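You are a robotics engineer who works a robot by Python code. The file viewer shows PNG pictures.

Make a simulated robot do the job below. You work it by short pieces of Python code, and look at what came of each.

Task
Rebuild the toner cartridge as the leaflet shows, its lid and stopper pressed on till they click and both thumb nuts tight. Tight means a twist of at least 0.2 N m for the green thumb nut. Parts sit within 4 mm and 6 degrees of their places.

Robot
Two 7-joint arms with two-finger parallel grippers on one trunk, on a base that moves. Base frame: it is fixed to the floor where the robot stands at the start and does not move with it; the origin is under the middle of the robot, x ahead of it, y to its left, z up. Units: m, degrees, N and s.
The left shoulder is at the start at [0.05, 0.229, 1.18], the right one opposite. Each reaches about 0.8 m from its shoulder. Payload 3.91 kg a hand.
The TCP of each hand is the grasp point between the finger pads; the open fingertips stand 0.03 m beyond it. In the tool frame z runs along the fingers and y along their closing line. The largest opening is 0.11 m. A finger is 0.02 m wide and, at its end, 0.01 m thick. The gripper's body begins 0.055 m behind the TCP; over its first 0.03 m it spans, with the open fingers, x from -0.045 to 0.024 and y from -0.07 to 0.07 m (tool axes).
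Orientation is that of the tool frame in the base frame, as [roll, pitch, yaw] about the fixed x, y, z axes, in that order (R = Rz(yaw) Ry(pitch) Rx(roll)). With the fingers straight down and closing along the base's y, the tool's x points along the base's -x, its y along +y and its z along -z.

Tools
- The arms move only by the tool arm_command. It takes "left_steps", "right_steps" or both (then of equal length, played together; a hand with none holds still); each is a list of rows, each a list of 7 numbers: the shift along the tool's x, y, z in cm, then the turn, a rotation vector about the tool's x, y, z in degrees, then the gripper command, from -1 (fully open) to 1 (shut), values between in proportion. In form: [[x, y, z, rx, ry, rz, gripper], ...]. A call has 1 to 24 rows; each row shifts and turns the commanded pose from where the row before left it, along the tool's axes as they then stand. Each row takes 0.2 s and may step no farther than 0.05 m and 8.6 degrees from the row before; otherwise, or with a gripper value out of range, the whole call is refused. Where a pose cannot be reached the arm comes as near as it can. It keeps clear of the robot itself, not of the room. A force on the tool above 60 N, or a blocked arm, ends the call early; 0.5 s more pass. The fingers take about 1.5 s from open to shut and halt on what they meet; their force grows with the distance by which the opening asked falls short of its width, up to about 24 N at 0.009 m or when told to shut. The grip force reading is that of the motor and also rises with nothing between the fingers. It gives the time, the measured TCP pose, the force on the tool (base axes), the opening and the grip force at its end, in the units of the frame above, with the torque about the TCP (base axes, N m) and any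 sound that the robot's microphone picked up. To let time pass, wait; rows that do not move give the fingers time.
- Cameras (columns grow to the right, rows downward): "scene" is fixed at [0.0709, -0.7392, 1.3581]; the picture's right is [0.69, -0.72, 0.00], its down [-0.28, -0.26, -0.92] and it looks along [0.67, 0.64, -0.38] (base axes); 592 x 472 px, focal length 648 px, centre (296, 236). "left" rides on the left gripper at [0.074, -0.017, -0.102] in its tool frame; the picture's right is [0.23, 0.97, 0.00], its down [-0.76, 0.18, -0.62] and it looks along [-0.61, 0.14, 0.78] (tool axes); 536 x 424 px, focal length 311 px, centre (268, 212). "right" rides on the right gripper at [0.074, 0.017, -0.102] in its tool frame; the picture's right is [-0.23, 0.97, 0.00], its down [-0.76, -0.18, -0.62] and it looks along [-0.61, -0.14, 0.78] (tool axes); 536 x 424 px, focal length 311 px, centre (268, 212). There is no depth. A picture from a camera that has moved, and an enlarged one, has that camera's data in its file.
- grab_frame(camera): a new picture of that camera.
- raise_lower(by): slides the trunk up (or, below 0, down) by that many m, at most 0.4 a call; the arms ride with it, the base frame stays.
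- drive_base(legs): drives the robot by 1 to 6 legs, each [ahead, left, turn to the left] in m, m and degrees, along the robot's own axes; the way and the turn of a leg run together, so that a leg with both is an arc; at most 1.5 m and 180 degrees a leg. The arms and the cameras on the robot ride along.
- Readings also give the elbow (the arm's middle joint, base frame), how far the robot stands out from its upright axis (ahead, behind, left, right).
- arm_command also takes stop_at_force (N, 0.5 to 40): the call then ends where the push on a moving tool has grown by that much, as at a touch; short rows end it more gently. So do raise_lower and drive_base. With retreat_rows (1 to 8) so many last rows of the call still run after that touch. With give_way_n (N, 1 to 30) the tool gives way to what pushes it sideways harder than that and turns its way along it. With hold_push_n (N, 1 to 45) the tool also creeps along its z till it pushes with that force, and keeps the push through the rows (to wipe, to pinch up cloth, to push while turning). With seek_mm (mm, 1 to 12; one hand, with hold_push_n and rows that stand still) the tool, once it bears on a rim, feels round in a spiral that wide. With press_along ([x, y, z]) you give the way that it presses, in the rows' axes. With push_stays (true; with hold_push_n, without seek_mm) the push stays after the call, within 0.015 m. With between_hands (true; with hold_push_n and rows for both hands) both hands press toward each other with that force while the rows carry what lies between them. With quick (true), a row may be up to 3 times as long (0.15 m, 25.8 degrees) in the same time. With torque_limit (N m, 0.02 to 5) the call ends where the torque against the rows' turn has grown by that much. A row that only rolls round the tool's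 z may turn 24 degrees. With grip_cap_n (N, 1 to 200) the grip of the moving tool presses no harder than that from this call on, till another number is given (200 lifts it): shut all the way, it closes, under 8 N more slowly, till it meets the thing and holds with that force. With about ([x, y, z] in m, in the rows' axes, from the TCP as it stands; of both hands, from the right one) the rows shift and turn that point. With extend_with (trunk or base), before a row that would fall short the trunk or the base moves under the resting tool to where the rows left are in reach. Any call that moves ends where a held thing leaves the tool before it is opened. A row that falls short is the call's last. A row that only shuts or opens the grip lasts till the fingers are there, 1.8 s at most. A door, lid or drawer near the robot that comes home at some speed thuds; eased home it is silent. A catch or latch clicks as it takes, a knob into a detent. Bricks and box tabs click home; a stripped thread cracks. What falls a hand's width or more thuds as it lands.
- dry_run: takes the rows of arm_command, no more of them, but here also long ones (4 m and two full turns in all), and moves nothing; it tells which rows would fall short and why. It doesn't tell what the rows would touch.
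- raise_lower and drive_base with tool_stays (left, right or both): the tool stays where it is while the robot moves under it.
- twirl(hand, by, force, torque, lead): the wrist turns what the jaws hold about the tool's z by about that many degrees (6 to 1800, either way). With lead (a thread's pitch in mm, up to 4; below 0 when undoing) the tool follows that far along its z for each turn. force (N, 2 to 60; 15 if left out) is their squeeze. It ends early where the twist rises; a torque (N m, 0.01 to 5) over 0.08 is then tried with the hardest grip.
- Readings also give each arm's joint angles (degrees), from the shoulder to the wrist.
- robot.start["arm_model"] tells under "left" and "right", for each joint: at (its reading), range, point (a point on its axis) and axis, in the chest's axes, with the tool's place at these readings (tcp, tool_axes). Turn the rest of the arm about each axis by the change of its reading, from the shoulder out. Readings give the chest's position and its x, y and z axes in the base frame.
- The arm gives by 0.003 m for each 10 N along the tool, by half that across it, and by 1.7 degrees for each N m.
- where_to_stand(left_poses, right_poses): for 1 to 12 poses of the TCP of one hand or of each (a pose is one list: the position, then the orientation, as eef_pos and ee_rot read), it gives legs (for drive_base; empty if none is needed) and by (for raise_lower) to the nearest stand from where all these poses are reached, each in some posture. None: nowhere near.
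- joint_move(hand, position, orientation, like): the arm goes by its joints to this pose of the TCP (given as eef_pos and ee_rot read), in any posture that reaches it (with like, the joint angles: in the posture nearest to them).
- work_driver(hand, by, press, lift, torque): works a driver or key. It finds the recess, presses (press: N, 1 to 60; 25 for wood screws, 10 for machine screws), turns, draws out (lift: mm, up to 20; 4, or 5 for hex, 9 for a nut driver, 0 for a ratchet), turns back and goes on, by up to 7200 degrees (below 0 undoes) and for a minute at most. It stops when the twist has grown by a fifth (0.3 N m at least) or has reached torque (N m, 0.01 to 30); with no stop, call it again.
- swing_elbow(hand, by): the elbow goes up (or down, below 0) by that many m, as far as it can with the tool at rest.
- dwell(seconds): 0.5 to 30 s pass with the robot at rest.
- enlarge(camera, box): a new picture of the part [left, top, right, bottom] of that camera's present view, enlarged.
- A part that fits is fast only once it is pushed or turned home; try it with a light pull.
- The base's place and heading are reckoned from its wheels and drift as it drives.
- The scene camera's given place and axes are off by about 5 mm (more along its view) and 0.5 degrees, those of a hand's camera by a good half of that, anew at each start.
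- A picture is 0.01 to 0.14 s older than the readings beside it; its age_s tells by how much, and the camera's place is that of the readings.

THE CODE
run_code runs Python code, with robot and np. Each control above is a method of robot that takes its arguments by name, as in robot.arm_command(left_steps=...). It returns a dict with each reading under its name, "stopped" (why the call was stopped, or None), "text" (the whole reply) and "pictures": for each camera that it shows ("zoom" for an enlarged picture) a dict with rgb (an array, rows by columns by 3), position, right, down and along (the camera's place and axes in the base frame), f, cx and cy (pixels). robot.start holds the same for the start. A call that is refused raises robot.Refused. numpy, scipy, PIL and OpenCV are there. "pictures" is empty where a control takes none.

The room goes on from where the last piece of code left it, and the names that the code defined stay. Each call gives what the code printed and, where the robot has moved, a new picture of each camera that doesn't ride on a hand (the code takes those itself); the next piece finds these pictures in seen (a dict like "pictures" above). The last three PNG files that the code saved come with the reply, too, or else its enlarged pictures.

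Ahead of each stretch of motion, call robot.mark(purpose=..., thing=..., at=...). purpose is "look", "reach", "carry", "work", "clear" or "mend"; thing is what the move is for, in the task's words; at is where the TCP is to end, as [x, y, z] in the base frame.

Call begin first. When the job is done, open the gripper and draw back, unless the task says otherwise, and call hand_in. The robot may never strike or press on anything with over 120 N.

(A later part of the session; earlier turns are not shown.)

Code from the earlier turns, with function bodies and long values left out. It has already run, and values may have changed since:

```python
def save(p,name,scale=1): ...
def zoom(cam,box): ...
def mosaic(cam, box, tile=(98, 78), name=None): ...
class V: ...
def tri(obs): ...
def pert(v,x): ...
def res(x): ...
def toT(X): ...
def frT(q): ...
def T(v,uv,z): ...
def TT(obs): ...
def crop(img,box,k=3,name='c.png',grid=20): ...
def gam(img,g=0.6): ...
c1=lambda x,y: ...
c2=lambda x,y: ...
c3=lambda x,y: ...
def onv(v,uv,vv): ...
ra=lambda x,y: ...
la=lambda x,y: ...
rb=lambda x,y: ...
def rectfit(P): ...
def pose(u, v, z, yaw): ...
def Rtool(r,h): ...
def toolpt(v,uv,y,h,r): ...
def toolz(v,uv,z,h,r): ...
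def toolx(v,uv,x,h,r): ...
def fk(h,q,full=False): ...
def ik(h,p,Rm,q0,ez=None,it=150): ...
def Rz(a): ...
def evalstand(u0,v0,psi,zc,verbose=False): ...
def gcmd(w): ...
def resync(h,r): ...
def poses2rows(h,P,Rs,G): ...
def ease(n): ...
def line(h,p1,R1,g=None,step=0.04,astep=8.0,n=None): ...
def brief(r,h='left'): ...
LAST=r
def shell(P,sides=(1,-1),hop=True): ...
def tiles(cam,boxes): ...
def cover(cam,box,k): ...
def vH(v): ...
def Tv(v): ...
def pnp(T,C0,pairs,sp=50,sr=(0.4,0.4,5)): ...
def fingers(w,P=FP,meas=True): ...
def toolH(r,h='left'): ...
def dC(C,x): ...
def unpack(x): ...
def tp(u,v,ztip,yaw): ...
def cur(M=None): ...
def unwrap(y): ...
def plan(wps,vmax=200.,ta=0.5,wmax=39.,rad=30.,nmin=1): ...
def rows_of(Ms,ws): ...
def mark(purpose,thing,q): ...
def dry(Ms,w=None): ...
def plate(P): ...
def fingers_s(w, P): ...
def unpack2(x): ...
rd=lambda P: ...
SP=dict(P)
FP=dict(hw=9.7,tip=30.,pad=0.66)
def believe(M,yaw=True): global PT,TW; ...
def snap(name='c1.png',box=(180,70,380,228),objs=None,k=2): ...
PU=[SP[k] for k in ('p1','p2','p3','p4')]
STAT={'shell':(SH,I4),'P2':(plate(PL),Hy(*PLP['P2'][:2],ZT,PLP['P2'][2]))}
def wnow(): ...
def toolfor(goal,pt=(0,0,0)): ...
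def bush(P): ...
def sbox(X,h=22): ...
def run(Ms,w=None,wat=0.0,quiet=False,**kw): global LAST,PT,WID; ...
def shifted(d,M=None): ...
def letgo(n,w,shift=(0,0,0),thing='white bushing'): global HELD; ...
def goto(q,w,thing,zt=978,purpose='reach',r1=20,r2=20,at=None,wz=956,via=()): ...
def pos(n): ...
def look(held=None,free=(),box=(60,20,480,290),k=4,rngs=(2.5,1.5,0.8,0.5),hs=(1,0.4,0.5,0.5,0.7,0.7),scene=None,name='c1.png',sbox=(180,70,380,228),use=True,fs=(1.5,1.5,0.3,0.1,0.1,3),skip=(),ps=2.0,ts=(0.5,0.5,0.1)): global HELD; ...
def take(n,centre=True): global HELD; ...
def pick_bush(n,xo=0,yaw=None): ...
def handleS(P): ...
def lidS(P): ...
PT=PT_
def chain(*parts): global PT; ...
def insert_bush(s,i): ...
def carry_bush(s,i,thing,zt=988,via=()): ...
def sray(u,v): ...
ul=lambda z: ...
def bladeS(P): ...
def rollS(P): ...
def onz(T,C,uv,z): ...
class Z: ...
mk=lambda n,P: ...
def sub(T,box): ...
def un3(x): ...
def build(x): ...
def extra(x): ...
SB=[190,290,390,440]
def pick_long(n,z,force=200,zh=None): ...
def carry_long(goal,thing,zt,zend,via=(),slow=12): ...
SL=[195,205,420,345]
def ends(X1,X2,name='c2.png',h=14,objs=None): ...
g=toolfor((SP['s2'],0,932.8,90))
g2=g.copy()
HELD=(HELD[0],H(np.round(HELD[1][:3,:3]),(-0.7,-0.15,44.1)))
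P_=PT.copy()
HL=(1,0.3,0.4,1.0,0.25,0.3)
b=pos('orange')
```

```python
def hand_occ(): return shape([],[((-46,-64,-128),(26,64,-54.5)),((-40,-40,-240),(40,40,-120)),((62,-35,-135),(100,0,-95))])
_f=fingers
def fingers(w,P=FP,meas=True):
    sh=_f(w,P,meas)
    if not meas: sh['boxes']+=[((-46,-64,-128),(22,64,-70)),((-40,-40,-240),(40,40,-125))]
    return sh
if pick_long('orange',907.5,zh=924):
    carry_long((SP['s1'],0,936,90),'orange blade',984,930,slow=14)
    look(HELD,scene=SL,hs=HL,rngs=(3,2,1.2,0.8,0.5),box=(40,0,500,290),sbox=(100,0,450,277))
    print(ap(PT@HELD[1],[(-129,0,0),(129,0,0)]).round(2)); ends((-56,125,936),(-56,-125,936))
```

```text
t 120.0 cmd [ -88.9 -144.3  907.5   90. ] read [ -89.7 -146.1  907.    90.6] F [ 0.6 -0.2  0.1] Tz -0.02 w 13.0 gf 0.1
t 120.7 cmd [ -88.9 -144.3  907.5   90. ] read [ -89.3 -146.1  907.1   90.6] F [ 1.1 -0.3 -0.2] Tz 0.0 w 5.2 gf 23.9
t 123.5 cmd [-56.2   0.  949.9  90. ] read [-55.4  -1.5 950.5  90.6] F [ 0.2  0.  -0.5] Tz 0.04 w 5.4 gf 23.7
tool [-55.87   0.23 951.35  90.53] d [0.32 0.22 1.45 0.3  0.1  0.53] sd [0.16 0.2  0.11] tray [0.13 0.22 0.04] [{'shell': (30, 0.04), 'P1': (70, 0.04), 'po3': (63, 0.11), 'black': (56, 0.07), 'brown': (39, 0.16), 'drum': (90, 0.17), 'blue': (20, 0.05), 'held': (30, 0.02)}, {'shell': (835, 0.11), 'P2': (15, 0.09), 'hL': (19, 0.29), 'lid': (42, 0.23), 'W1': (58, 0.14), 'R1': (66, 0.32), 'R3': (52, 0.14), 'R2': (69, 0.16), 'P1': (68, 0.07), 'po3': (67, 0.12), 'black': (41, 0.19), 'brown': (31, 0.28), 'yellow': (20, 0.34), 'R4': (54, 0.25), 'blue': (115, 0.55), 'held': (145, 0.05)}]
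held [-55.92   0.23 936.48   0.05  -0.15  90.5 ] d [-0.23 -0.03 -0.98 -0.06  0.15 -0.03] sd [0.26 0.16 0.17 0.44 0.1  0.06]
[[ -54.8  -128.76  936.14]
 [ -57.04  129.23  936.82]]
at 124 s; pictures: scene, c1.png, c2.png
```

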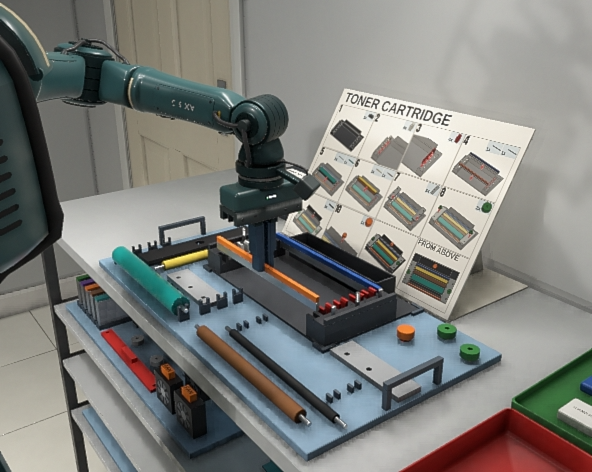

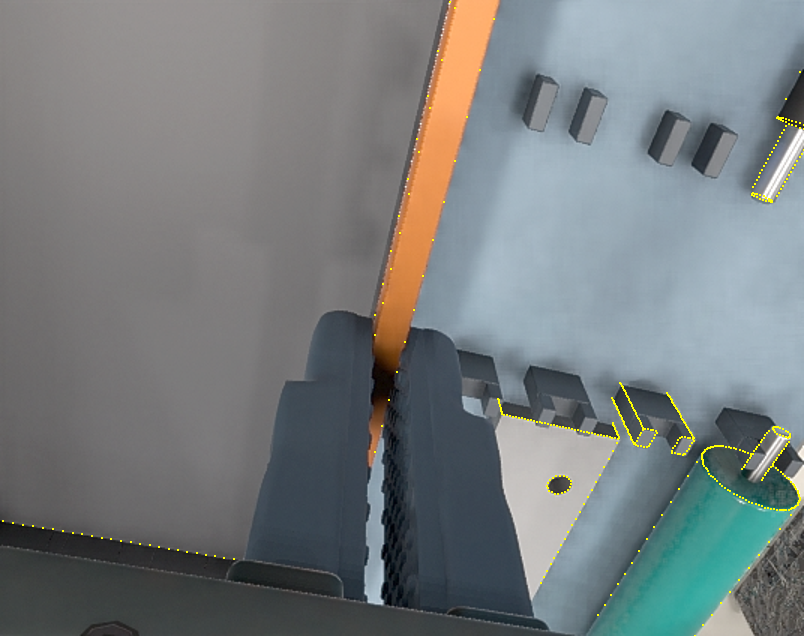

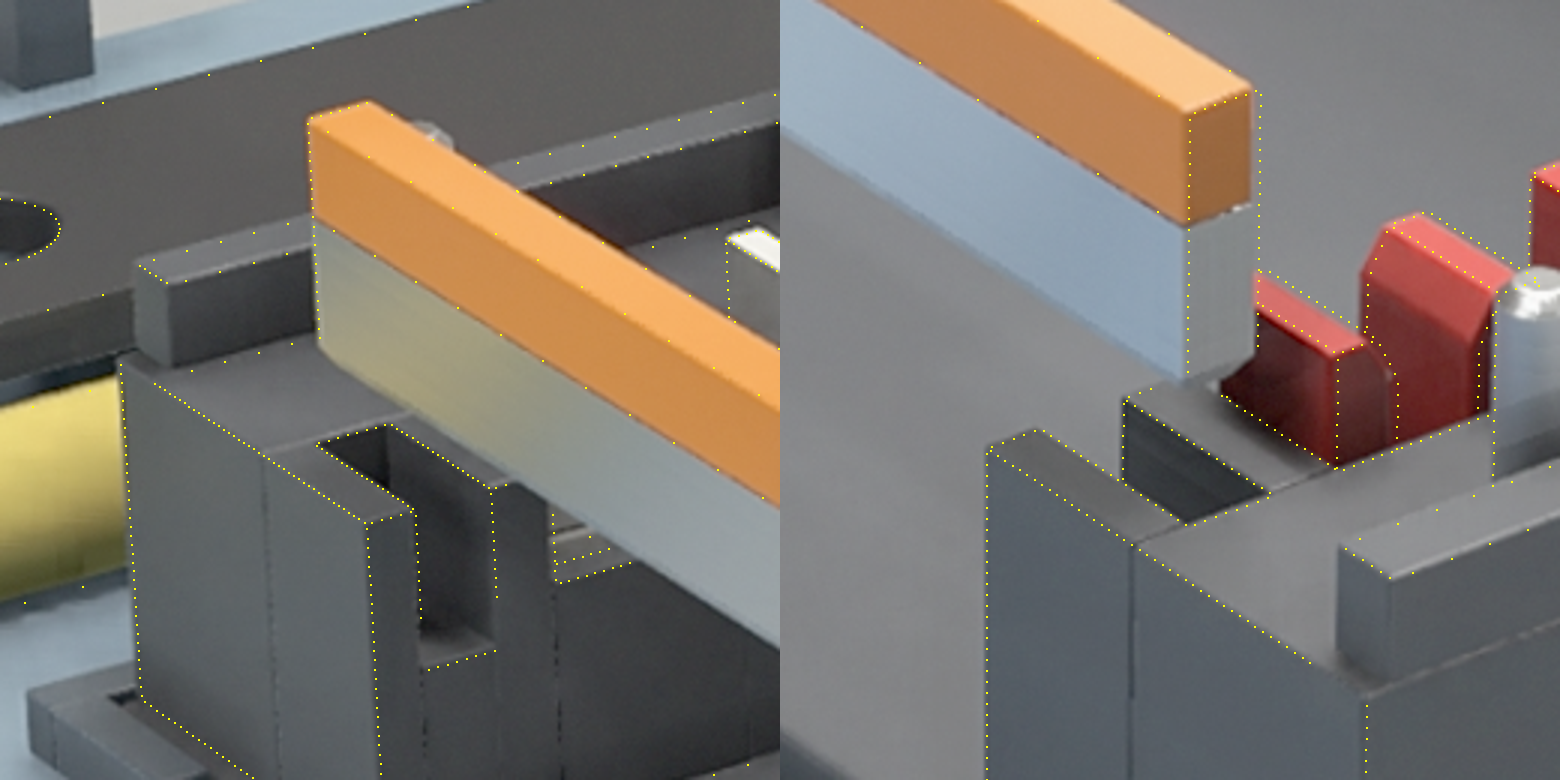

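```python
g=toolfor((SP['s1'],0,933,90)); g2=toolfor((SP['s1'],0,915.7,90))
r=run(plan([(*g,1.2),g2],vmax=16,ta=0.35),stop_at_force=4)
look(HELD,free=['blue'],fs=(1,0.7,1.5,2,0.4,0.2),scene=SL,hs=HL,rngs=(3,2,1.2,0.8,0.5),box=(40,0,500,290),name=None)
print(ap(PT@HELD[1],[(-129,0,0),(129,0,0)]).round(2)); print(ap(STAT['blue'][1],[(-129,0,0),(129,0,0)]).round(2)); ends((-56,125,930),(-56,-125,930))
```

```text
t 125.1 cmd [-56.1   0.  946.3  90.1] read [-57.2  -2.3 946.2  90.5] F [ 0.8  0.  -0.4] Tz -0.06 w 5.4 gf 24.0 stopped in row 5 (left hand): the force on the tool changed by as much as was asked; the commanded pose now lies on the row's line, as far along as the tool got
tool [-56.43   0.39 943.57  90.16] d [-0.3   0.39 -2.71 -0.03  0.17  0.1 ] sd [0.18 0.24 0.2 ] tray [0.05 0.1  0.06] [{'P1': (70, 0.04), 'po3': (65, 0.12), 'black': (55, 0.07), 'brown': (37, 0.22), 'drum': (85, 0.13), 'blue': (8, 0.38), 'held': (29, 0.06)}, {'shell': (843, 0.11), 'P2': (11, 0.13), 'W2': (24, 0.15), 'hL': (16, 0.21), 'lid': (29, 0.18), 'W1': (58, 0.14), 'R1': (66, 0.35), 'R3': (55, 0.2), 'R2': (69, 0.12), 'P1': (68, 0.07), 'po3': (67, 0.13), 'black': (41, 0.11), 'brown': (30, 0.21), 'yellow': (22, 0.27), 'R4': (59, 0.27), 'blue': (125, 0.04), 'held': (77, 0.14)}]
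blue [ 56.71   0.69 915.24  -0.7   -0.    89.94]
held [-56.43   0.59 928.95   0.18   0.08  89.77] d [ 0.21 -0.19  0.26 -0.04  0.21 -0.36] sd [0.31 0.19 0.25 0.51 0.15 0.08]
[[ -56.95 -128.41  929.14]
 [ -55.91  129.59  928.77]]
[[  56.58 -128.31  915.23]
 [  56.84  129.69  915.25]]
at 125 s; pictures: scene, c2.png
```

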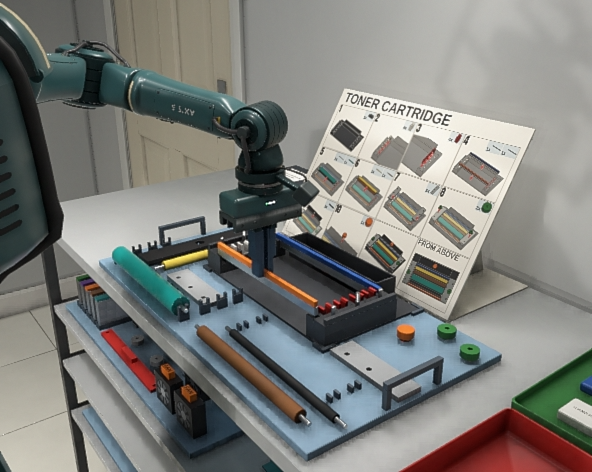

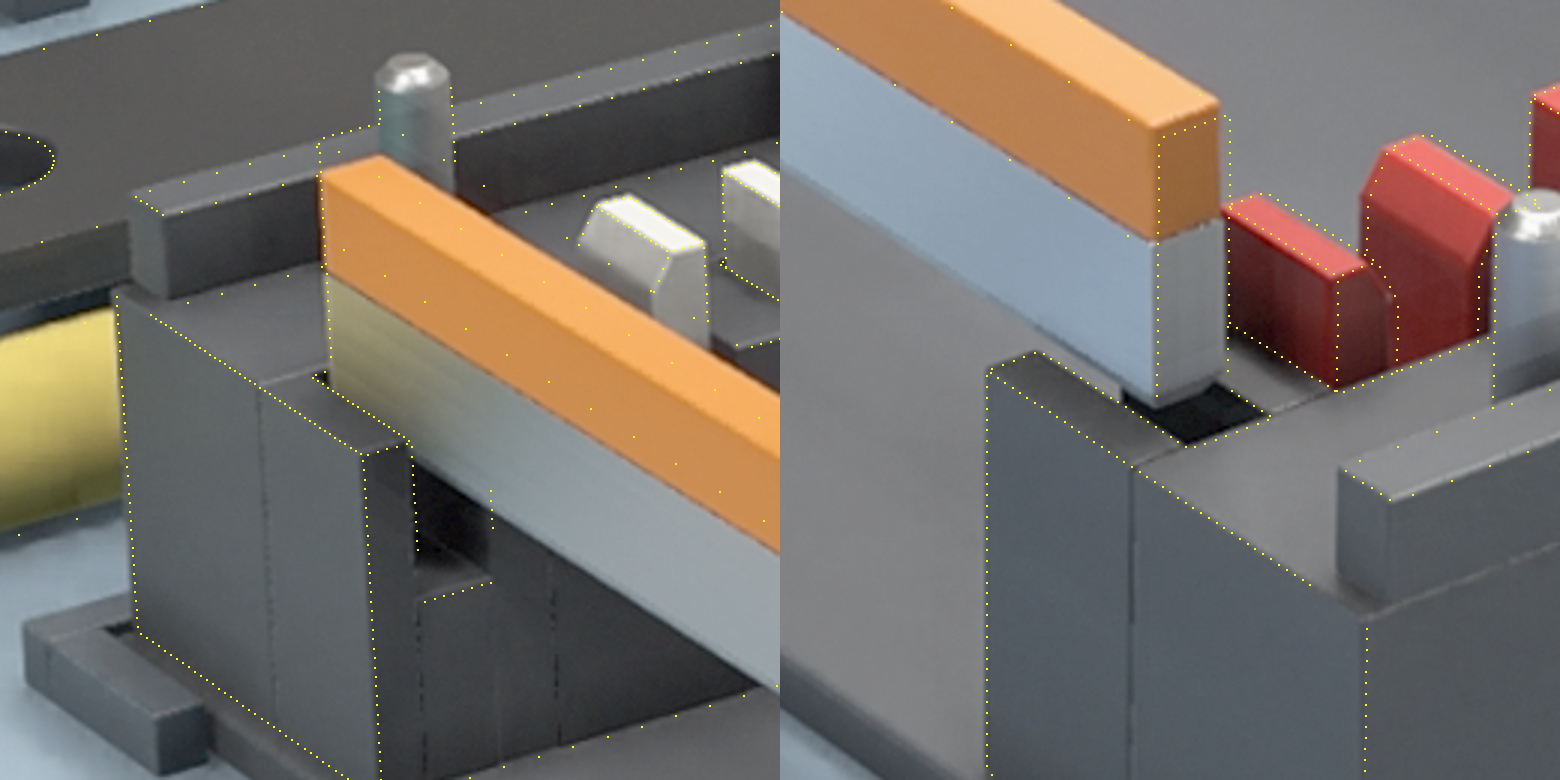

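```python
M=PT@HELD[1]; M2=M@Hx([0.5,0.2,-1.0,0,0.8,0]); print(ap(M2,[(-129,0,0),(129,0,0)]).round(2)); HELD=(HELD[0],inv(PT)@M2)
look(HELD,scene=SL,hs=(1,0.4,1,1,0.6,0.4),rngs=(1.5,1.0,0.6,0.4),box=(40,0,500,290),sbox=(100,0,450,277))
print(ap(PT@HELD[1],[(-129,0,0),(129,0,0)]).round(2)); ends((-56,125,930),(-56,-125,930)); print(xH(HELD[1]), LAST['left_ft_torque'])
```

```text
[[ -57.15 -127.89  929.94]
 [ -56.12  130.07  925.96]]
tool [-56.59   0.35 943.31  90.14] d [-0.16 -0.04 -0.27  0.09  0.15 -0.02] sd [0.18 0.24 0.18] tray [0.02 0.08 0.03] [{'P1': (70, 0.03), 'po3': (64, 0.11), 'black': (54, 0.04), 'brown': (35, 0.26), 'drum': (81, 0.13), 'blue': (8, 0.19), 'held': (31, 0.08)}, {'shell': (844, 0.11), 'P2': (11, 0.16), 'W2': (30, 0.15), 'hL': (16, 0.18), 'lid': (29, 0.15), 'W1': (53, 0.14), 'R1': (66, 0.35), 'R3': (53, 0.2), 'R2': (69, 0.12), 'P1': (69, 0.08), 'po3': (67, 0.14), 'black': (41, 0.08), 'brown': (30, 0.18), 'yellow': (22, 0.34), 'R4': (58, 0.28), 'blue': (126, 0.04), 'held': (146, 0.06)}]
held [-56.65   0.17 927.85   0.21   0.91  89.75] d [-0.96 -0.27  0.15 -0.12  0.12 -0.01] sd [0.3  0.17 0.23 0.46 0.12 0.08]
[[ -57.22 -128.82  929.91]
 [ -56.08  129.15  925.8 ]]
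[   0.1858    0.0572   45.4533    0.6101 -179.087     0.3378] [-0.03, -0.01, -0.06]
at 125 s; pictures: c1.png, c2.png
```

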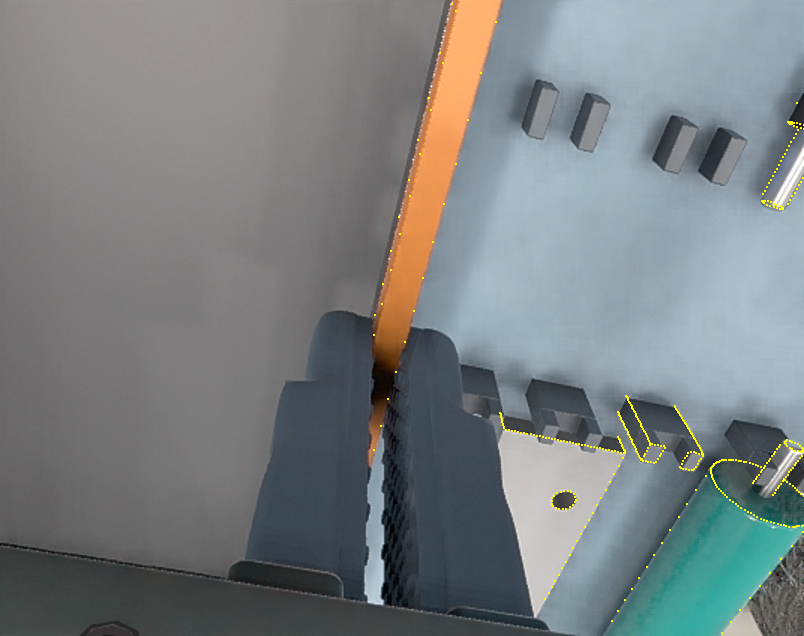

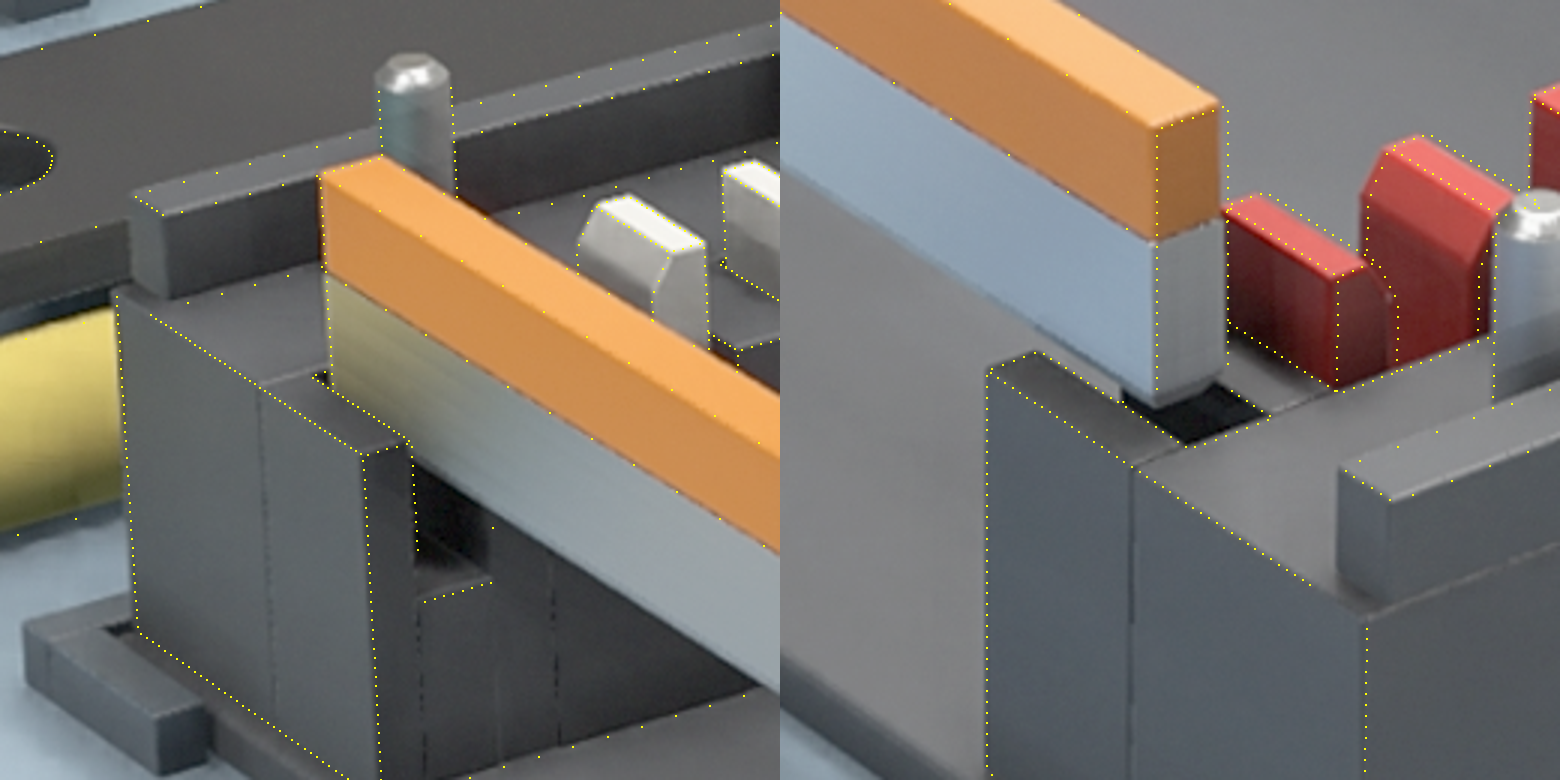

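```python
c=cur(); mark('mend','orange blade',(c[0]+0.6,c[1],931))
g=c+np.array([0.6,0,0.8,0.3]); g2=g.copy(); g2[2]=937
r=run(plan([g],vmax=8,ta=0.2,nmin=2)); r=run(plan([g2],vmax=10,ta=0.25),stop_at_force=3)
look(HELD,scene=SL,hs=(1,0.4,1,1,0.6,0.4),rngs=(3,2,1.0,0.6,0.4),box=(40,0,500,290),name=None)
print(ap(PT@HELD[1],[(-129,0,0),(129,0,0)]).round(2)); ends((-56,125,930),(-56,-125,930)); print(xH(HELD[1]), LAST['left_ft_torque'])
```

```text
t 126.0 cmd [-56.    0.4 944.1  90.4] read [-54.8  -1.5 941.4  90.7] F [-1.1  0.5 -0.6] Tz 0.01 w 5.4 gf 24.3
t 127.3 cmd [-56.    0.4 937.   90.4] read [-54.9  -0.8 935.3  90.8] F [ 0.3  0.5 -0.2] Tz 0.05 w 5.4 gf 24.0
tool [-55.53   0.15 937.44  90.36] d [ 0.46 -0.21  0.44  0.01  0.17 -0.08] sd [0.18 0.24 0.18] tray [-0.01  0.07  0.02] [{'P1': (69, 0.04), 'po3': (61, 0.12), 'black': (55, 0.07), 'brown': (33, 0.23), 'drum': (79, 0.13), 'blue': (4, 0.09), 'held': (31, 0.08)}, {'shell': (832, 0.12), 'P2': (11, 0.21), 'W2': (66, 0.16), 'hL': (16, 0.18), 'lid': (27, 0.15), 'W1': (65, 0.13), 'R1': (66, 0.34), 'R3': (54, 0.18), 'R2': (70, 0.13), 'P1': (69, 0.08), 'po3': (67, 0.14), 'black': (41, 0.08), 'brown': (31, 0.18), 'yellow': (22, 0.39), 'R4': (54, 0.28), 'blue': (124, 0.04), 'held': (139, 0.06)}]
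held [-55.55  -0.11 921.87   0.13   0.99  90.21] d [-0.07 -0.18 -0.12 -0.25  0.09  0.23] sd [0.3  0.19 0.23 0.5  0.13 0.09]
[[ -55.08 -129.09  924.11]
 [ -56.01  128.87  919.64]]
[   0.2528    0.0164   45.5702    0.2429 -179.0072    0.2078] [-0.02, 0.01, 0.05]
at 127 s; pictures: scene, c2.png
```

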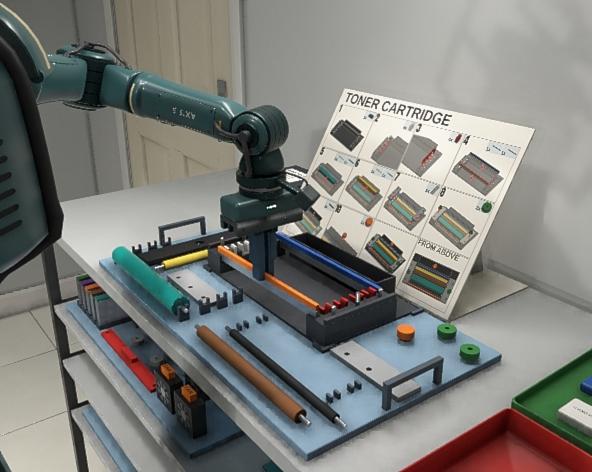

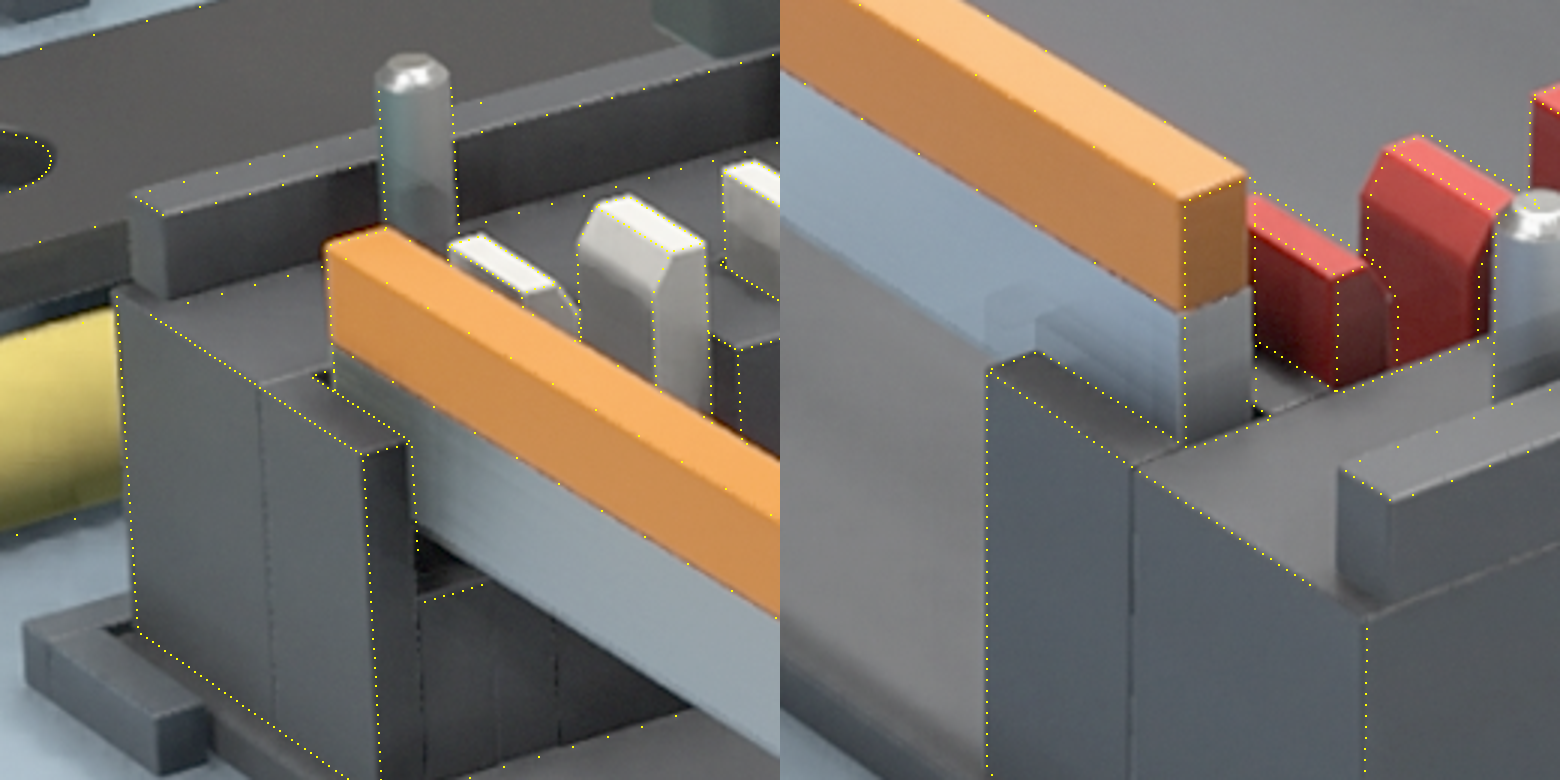

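```python
c=cur(); mark('carry','orange blade',(c[0]-0.4,c[1],931.3))
r=run(plan([(c[0]-0.4,c[1],931.3,c[3]-0.15)],vmax=12,ta=0.25),stop_at_force=4)
letgo('orange',13,(0,0,0),'orange blade'); STAT['orange']=(STAT['orange'][0],Hy(-56,0,915.4,90))
b=pos('black'); goto((b[0],b[1],922,b[3]),20,'black roller',at=(b[0],b[1],896.2),zt=962,wz=942)
look(free=['black'],rngs=(3,2,1.2,0.8,0.5),scene=SB,box=(40,0,500,290),sbox=(100,0,450,277),fs=(1,1,0.3,0.05,0.05,0.3))
ends((-56,125,930),(-56,-125,930))
```

```text
t 128.5 cmd [-55.9   0.1 931.3  90.2] read [-55.8  -2.1 929.8  90.7] F [ 1.5 -1.9  1.8] Tz 0.04 w 5.4 gf 24.0
t 129.3 cmd [-55.9   0.1 931.3  90.2] read [-57.4  -2.  929.5  90.7] F [0.1 0.3 0.5] Tz -0.04 w 13.2 gf 0.1
t 131.6 cmd [-142.9 -166.2  922.    89.7] read [-141.3 -168.9  918.6   90.3] F [ 0.2  1.2 -0.4] Tz 0.03 w 20.3 gf 0.1
tool [-143.8  -166.41  920.61   89.54] d [-0.93 -0.16 -1.39  0.01 -0.02 -0.13] sd [0.15 0.17 0.14] tray [-0.34 -0.31 -0.1 ] [{'shell': (124, 0.11), 'P2': (54, 0.03), 'black': (45, 0.04), 'brown': (33, 0.08), 'R4': (7, 0.3), 'orange': (15, 0.35)}, {'shell': (300, 0.06), 'P2': (123, 0.28), 'R1': (37, 0.32), 'R3': (55, 0.16), 'R2': (70, 0.11), 'P1': (29, 0.04), 'po3': (65, 0.18), 'black': (148, 0.06), 'brown': (154, 0.15), 'R4': (62, 0.32), 'blue': (3, 0.07), 'orange': (22, 0.22)}]
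black [-143.47 -166.48  900.04    0.     -0.03   89.53]
at 132 s; pictures: scene, c1.png, c2.png
```

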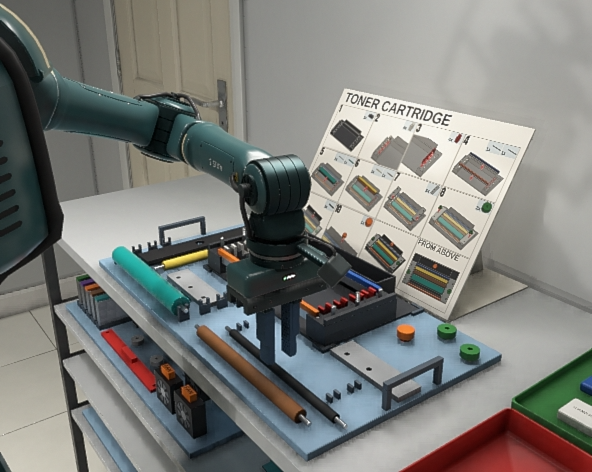

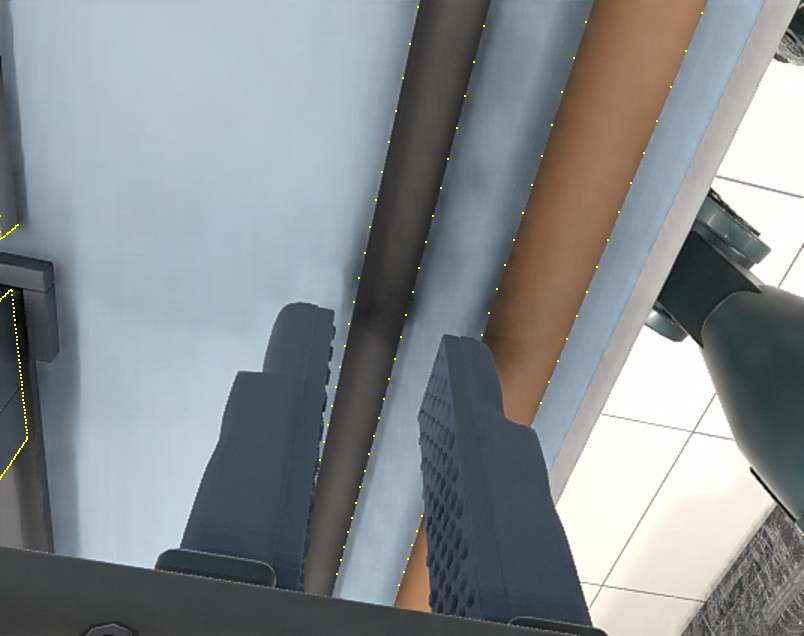

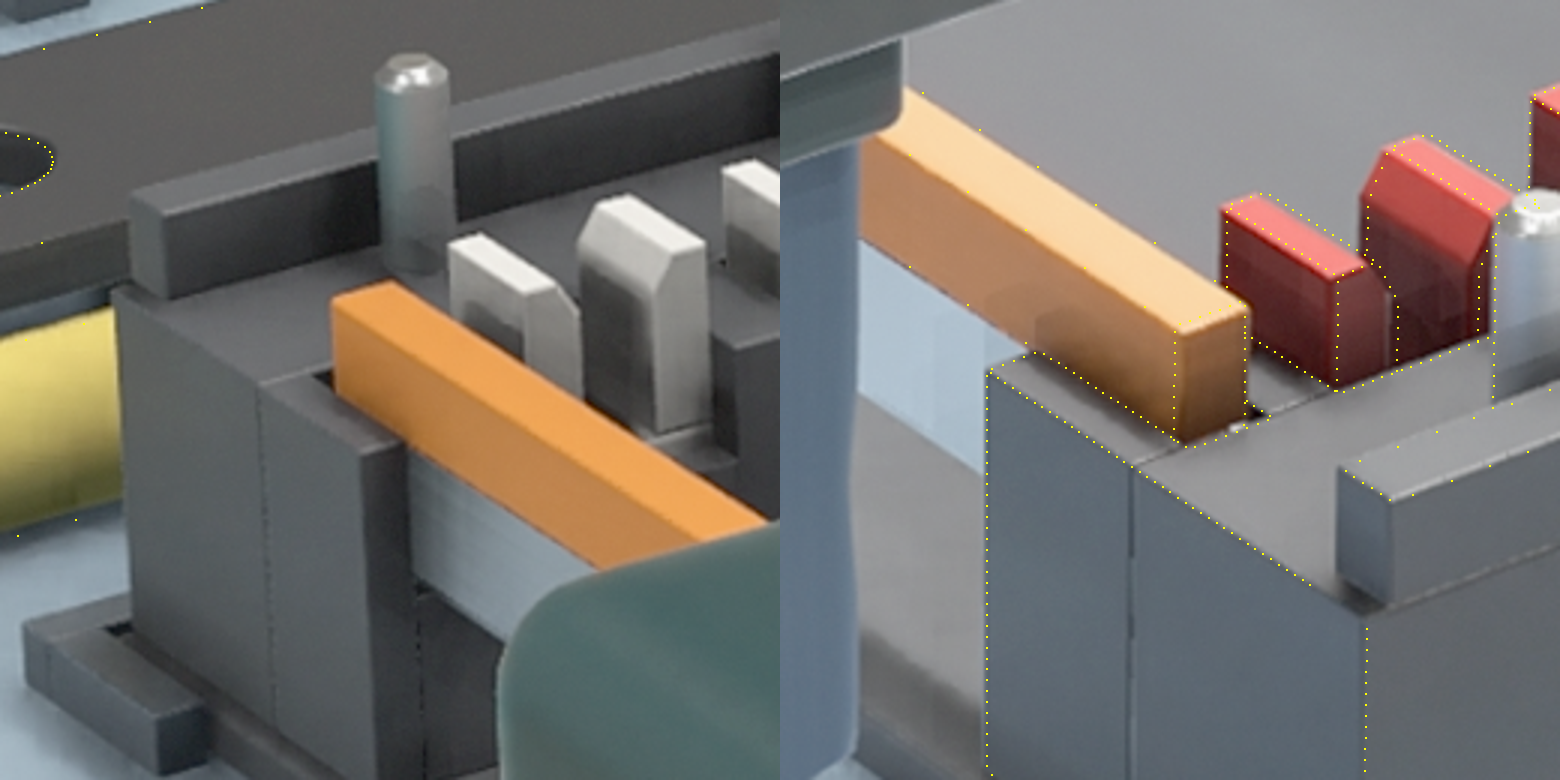

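```python
HR=(1,0.4,0.8,0.05,0.3,0.3)
def seeroll(u,name='c1.png',rngs=(3,2,1.2,0.8,0.5)):
    look(HELD,scene=SL,hs=HR,rngs=rngs,box=(40,0,500,290),sbox=(100,0,450,277),name=name)
    print(ap(PT@HELD[1],[(-128.4,0,0),(128.4,0,0)]).round(2),xH(HELD[1]).round(2)); ends((u,125,938),(u,-125,938))
if pick_long('black',896.3,zh=912):
    carry_long((PU[0],0,948,90),'black roller',975,938.5,slow=8)
    seeroll(PU[0])
```

```text
t 133.2 cmd [-143.5 -166.5  896.3   89.5] read [-142.2 -168.2  894.    90.2] F [0.6 0.9 0.3] Tz 0.0 w 20.3 gf 0.0
t 133.7 cmd [-143.5 -166.5  896.3   89.5] read [-142.1 -168.2  894.1   90.2] F [-0.6 -0.4  0. ] Tz 0.0 w 11.1 gf 24.3
t 136.8 cmd [-38.4   0.  944.3  90. ] read [-40.4  -1.  943.9  90.1] F [ 0.6 -0.8 -1.2] Tz 0.01 w 11.0 gf 24.0
tool [-39.9    0.07 944.85  89.44] d [-1.47  0.07  0.59  0.3   0.07 -0.56] sd [0.08 0.2  0.1 ] tray [ 0.23 -0.08 -0.05] [{'shell': (16, 0.08), 'P1': (89, 0.06), 'po3': (65, 0.14), 'brown': (11, 0.06), 'drum': (93, 0.16), 'blue': (45, 0.12), 'orange': (41, 0.07), 'held': (32, 0.07)}, {'shell': (833, 0.11), 'P2': (14, 0.02), 'W3': (17, 0.24), 'W2': (63, 0.24), 'hL': (19, 0.33), 'lid': (43, 0.16), 'W1': (33, 0.21), 'R1': (66, 0.33), 'R3': (53, 0.17), 'R2': (70, 0.13), 'P1': (69, 0.03), 'po3': (68, 0.1), 'brown': (28, 0.37), 'yellow': (8, 0.49), 'R4': (59, 0.27), 'blue': (110, 0.05), 'orange': (131, 0.19), 'held': (142, 0.1)}]
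held [-39.84  -1.38 948.03   0.07  -0.47  89.48] d [-1.59 -0.11 -0.55  0.   -0.17  0.04] sd [0.26 0.07 0.13 0.05 0.1  0.06]
[[ -41.   -129.77  946.98]
 [ -38.67  127.01  949.09]] [  1.45  -0.08  26.81   0.07 179.53  -0.11]
at 137 s; pictures: scene, c1.png, c2.png
```

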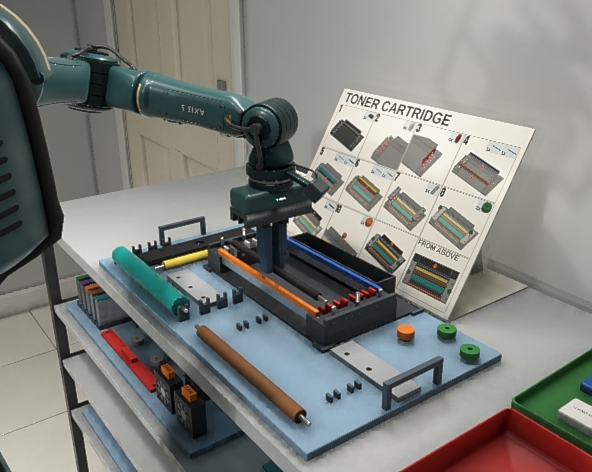

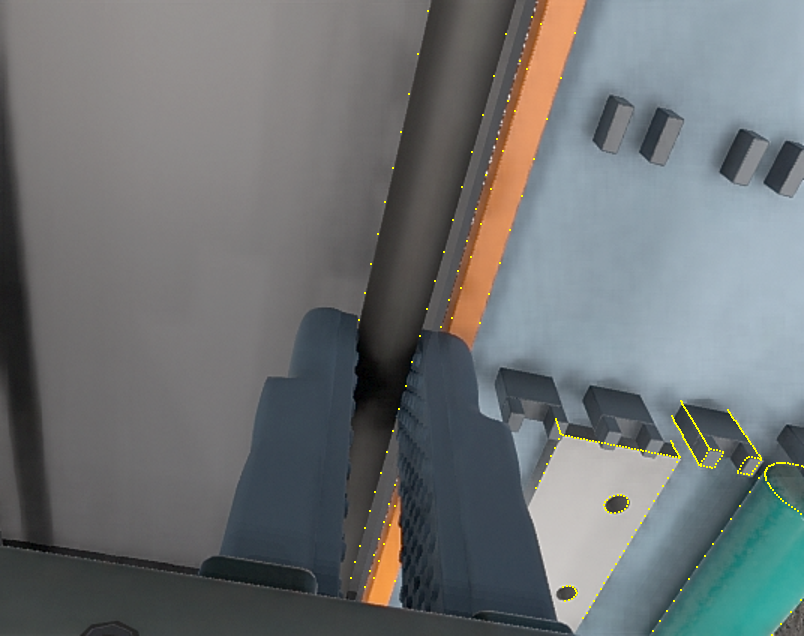

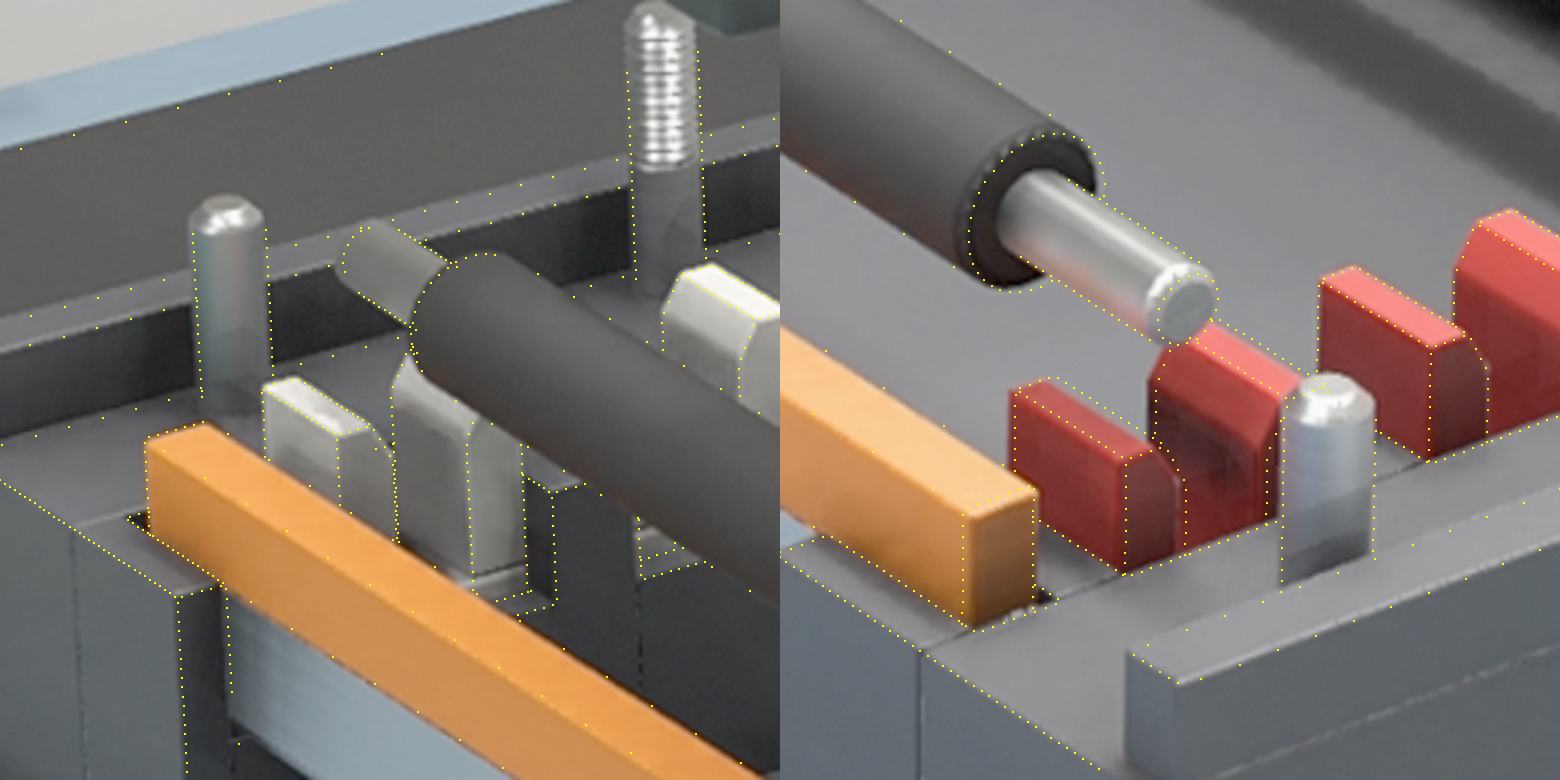

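```python
def lower_roll(u,ztip):
    g=toolfor((u,0,945,90)); c=cur(); g[2]=c[2]-2; g2=g.copy(); g2[2]=ztip
    r=run(plan([(*g,1.5),g2],vmax=14,ta=0.3),stop_at_force=3); seeroll(u,name=None,rngs=(2.5,1.5,0.8,0.5)); return r
r=lower_roll(PU[0],938.0)
```

```text
t 138.1 cmd [-38.5   1.4 938.   90. ] read [-38.3  -0.8 935.1  90. ] F [ 0.  -0.2  0.5] Tz 0.02 w 11.0 gf 23.7
tool [-38.15   0.86 937.84  89.98] d [ 0.36 -0.59 -0.16  0.19  0.02  0.02] sd [0.08 0.22 0.11] tray [-0.02  0.02  0.01] [{'shell': (10, 0.07), 'P1': (89, 0.07), 'po3': (64, 0.14), 'drum': (82, 0.16), 'blue': (39, 0.12), 'orange': (36, 0.07), 'held': (31, 0.08)}, {'shell': (818, 0.11), 'P2': (14, 0.01), 'W3': (26, 0.28), 'W2': (51, 0.18), 'hL': (19, 0.33), 'lid': (33, 0.24), 'W1': (69, 0.16), 'R1': (66, 0.33), 'R3': (54, 0.18), 'R2': (70, 0.13), 'P1': (69, 0.02), 'po3': (68, 0.1), 'brown': (28, 0.37), 'yellow': (8, 0.49), 'R4': (53, 0.28), 'blue': (109, 0.05), 'orange': (126, 0.24), 'held': (146, 0.11)}]
held [-38.12  -0.66 941.     0.09  -0.55  90.1 ] d [-0.17  0.03 -0.02  0.    0.11  0.07] sd [0.27 0.08 0.14 0.05 0.11 0.07]
[[ -37.9  -129.06  939.76]
 [ -38.34  127.73  942.25]] [  1.52  -0.03  26.84   0.18 179.45  -0.14]
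at 138 s; pictures: scene, c2.png
```

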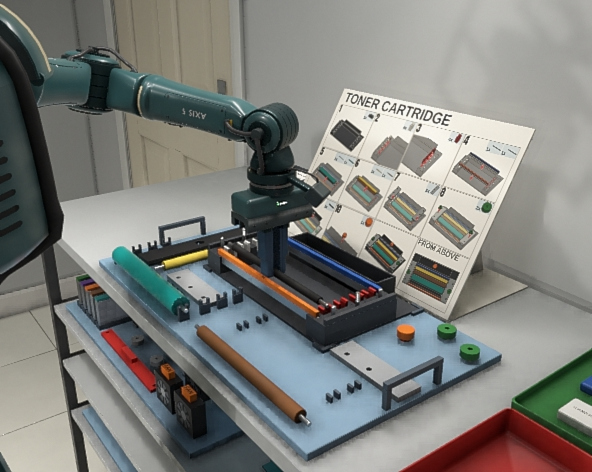

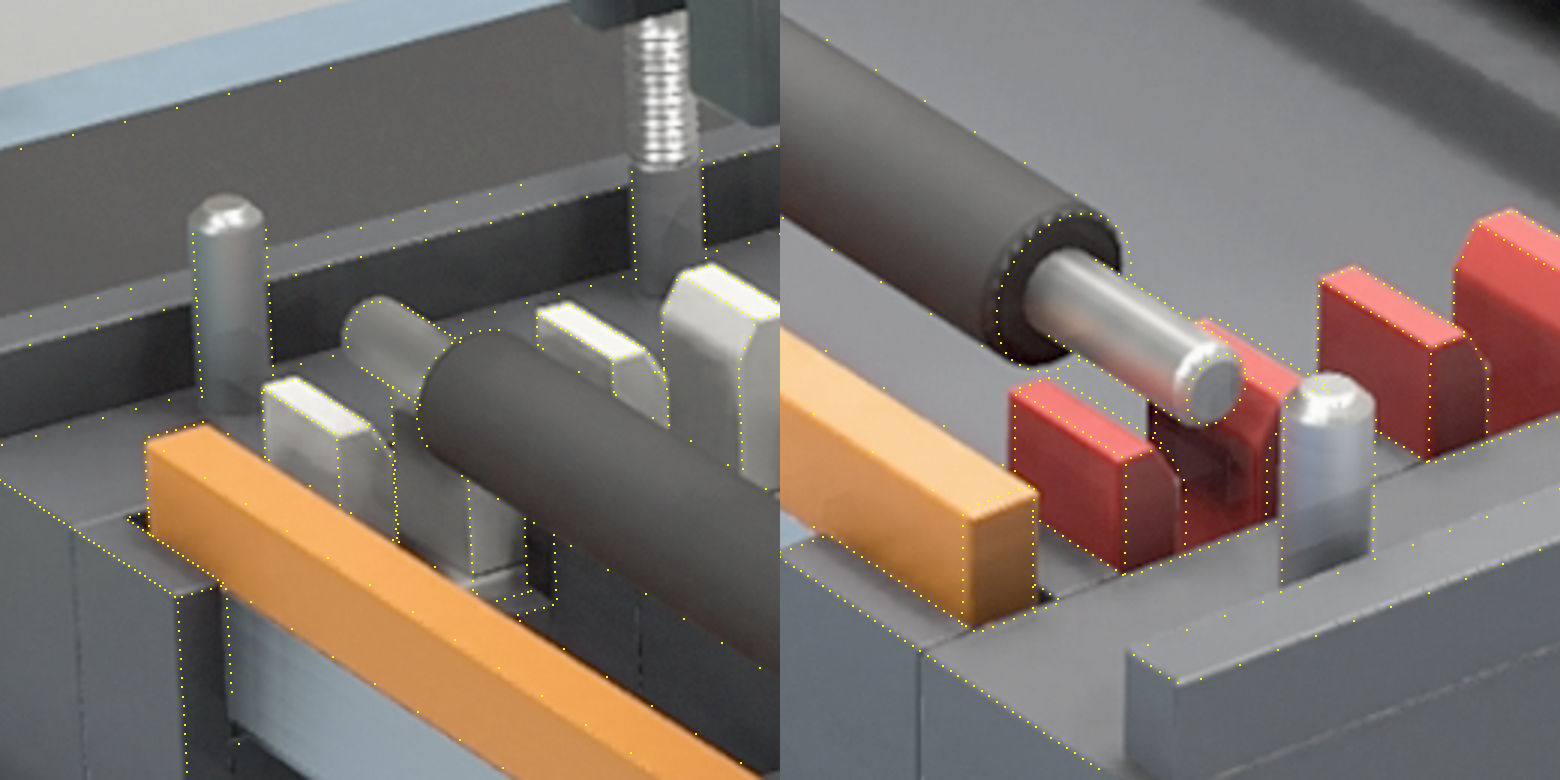

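```python
letgo('black',16,(0,0,0.2),'black roller'); STAT['black']=(STAT['black'][0],Hy(PU[0],-0.5,924,90))
look(free=['black'],fs=(1.5,0.5,2,0.05,0.5,0.2),scene=SL,rngs=(3,2,1.2,0.8,0.5),box=(40,0,500,290),name=None)
print(ap(STAT['black'][1],[(-128.4,0,0),(128.4,0,0)]).round(2)); ends((PU[0],125,930),(PU[0],-125,930))
b=pos('drum'); c=cur()
dry(plan([(c[0],c[1],962,c[3]),(b[0],b[1],962,b[3]),(b[0],b[1],909,b[3]),(b[0],b[1],978,b[3])]))
```

```text
t 139.3 cmd [-38.1   0.9 938.   90. ] read [-37.8  -1.2 934.9  90.2] F [-0.5  0.1  1.1] Tz -0.02 w 15.8 gf 0.1
tool [-37.94   0.9  937.83  90.17] d [ 0.21  0.04 -0.21  0.18  0.03  0.19] sd [0.08 0.22 0.1 ] tray [-0.02  0.02 -0.01] [{'shell': (10, 0.08), 'P1': (70, 0.06), 'po3': (65, 0.14), 'brown': (1, 0.04), 'drum': (86, 0.17), 'blue': (39, 0.13), 'orange': (41, 0.04), 'black': (32, 0.04)}, {'shell': (843, 0.11), 'P2': (14, 0.02), 'W4': (16, 0.2), 'W3': (15, 0.24), 'W2': (74, 0.21), 'hL': (19, 0.34), 'lid': (33, 0.24), 'W1': (85, 0.16), 'R1': (66, 0.33), 'R3': (52, 0.18), 'R2': (70, 0.13), 'P1': (68, 0.03), 'po3': (68, 0.1), 'brown': (28, 0.37), 'yellow': (8, 0.5), 'R4': (61, 0.1), 'blue': (107, 0.04), 'orange': (131, 0.24), 'black': (46, 0.02)}]
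black [-37.73  -0.23 924.82   0.    -0.06  89.9 ]
[[ -37.95 -128.63  924.69]
 [ -37.51  128.17  924.95]]
10 every row is in reach
at 139 s; pictures: scene, c2.png
```

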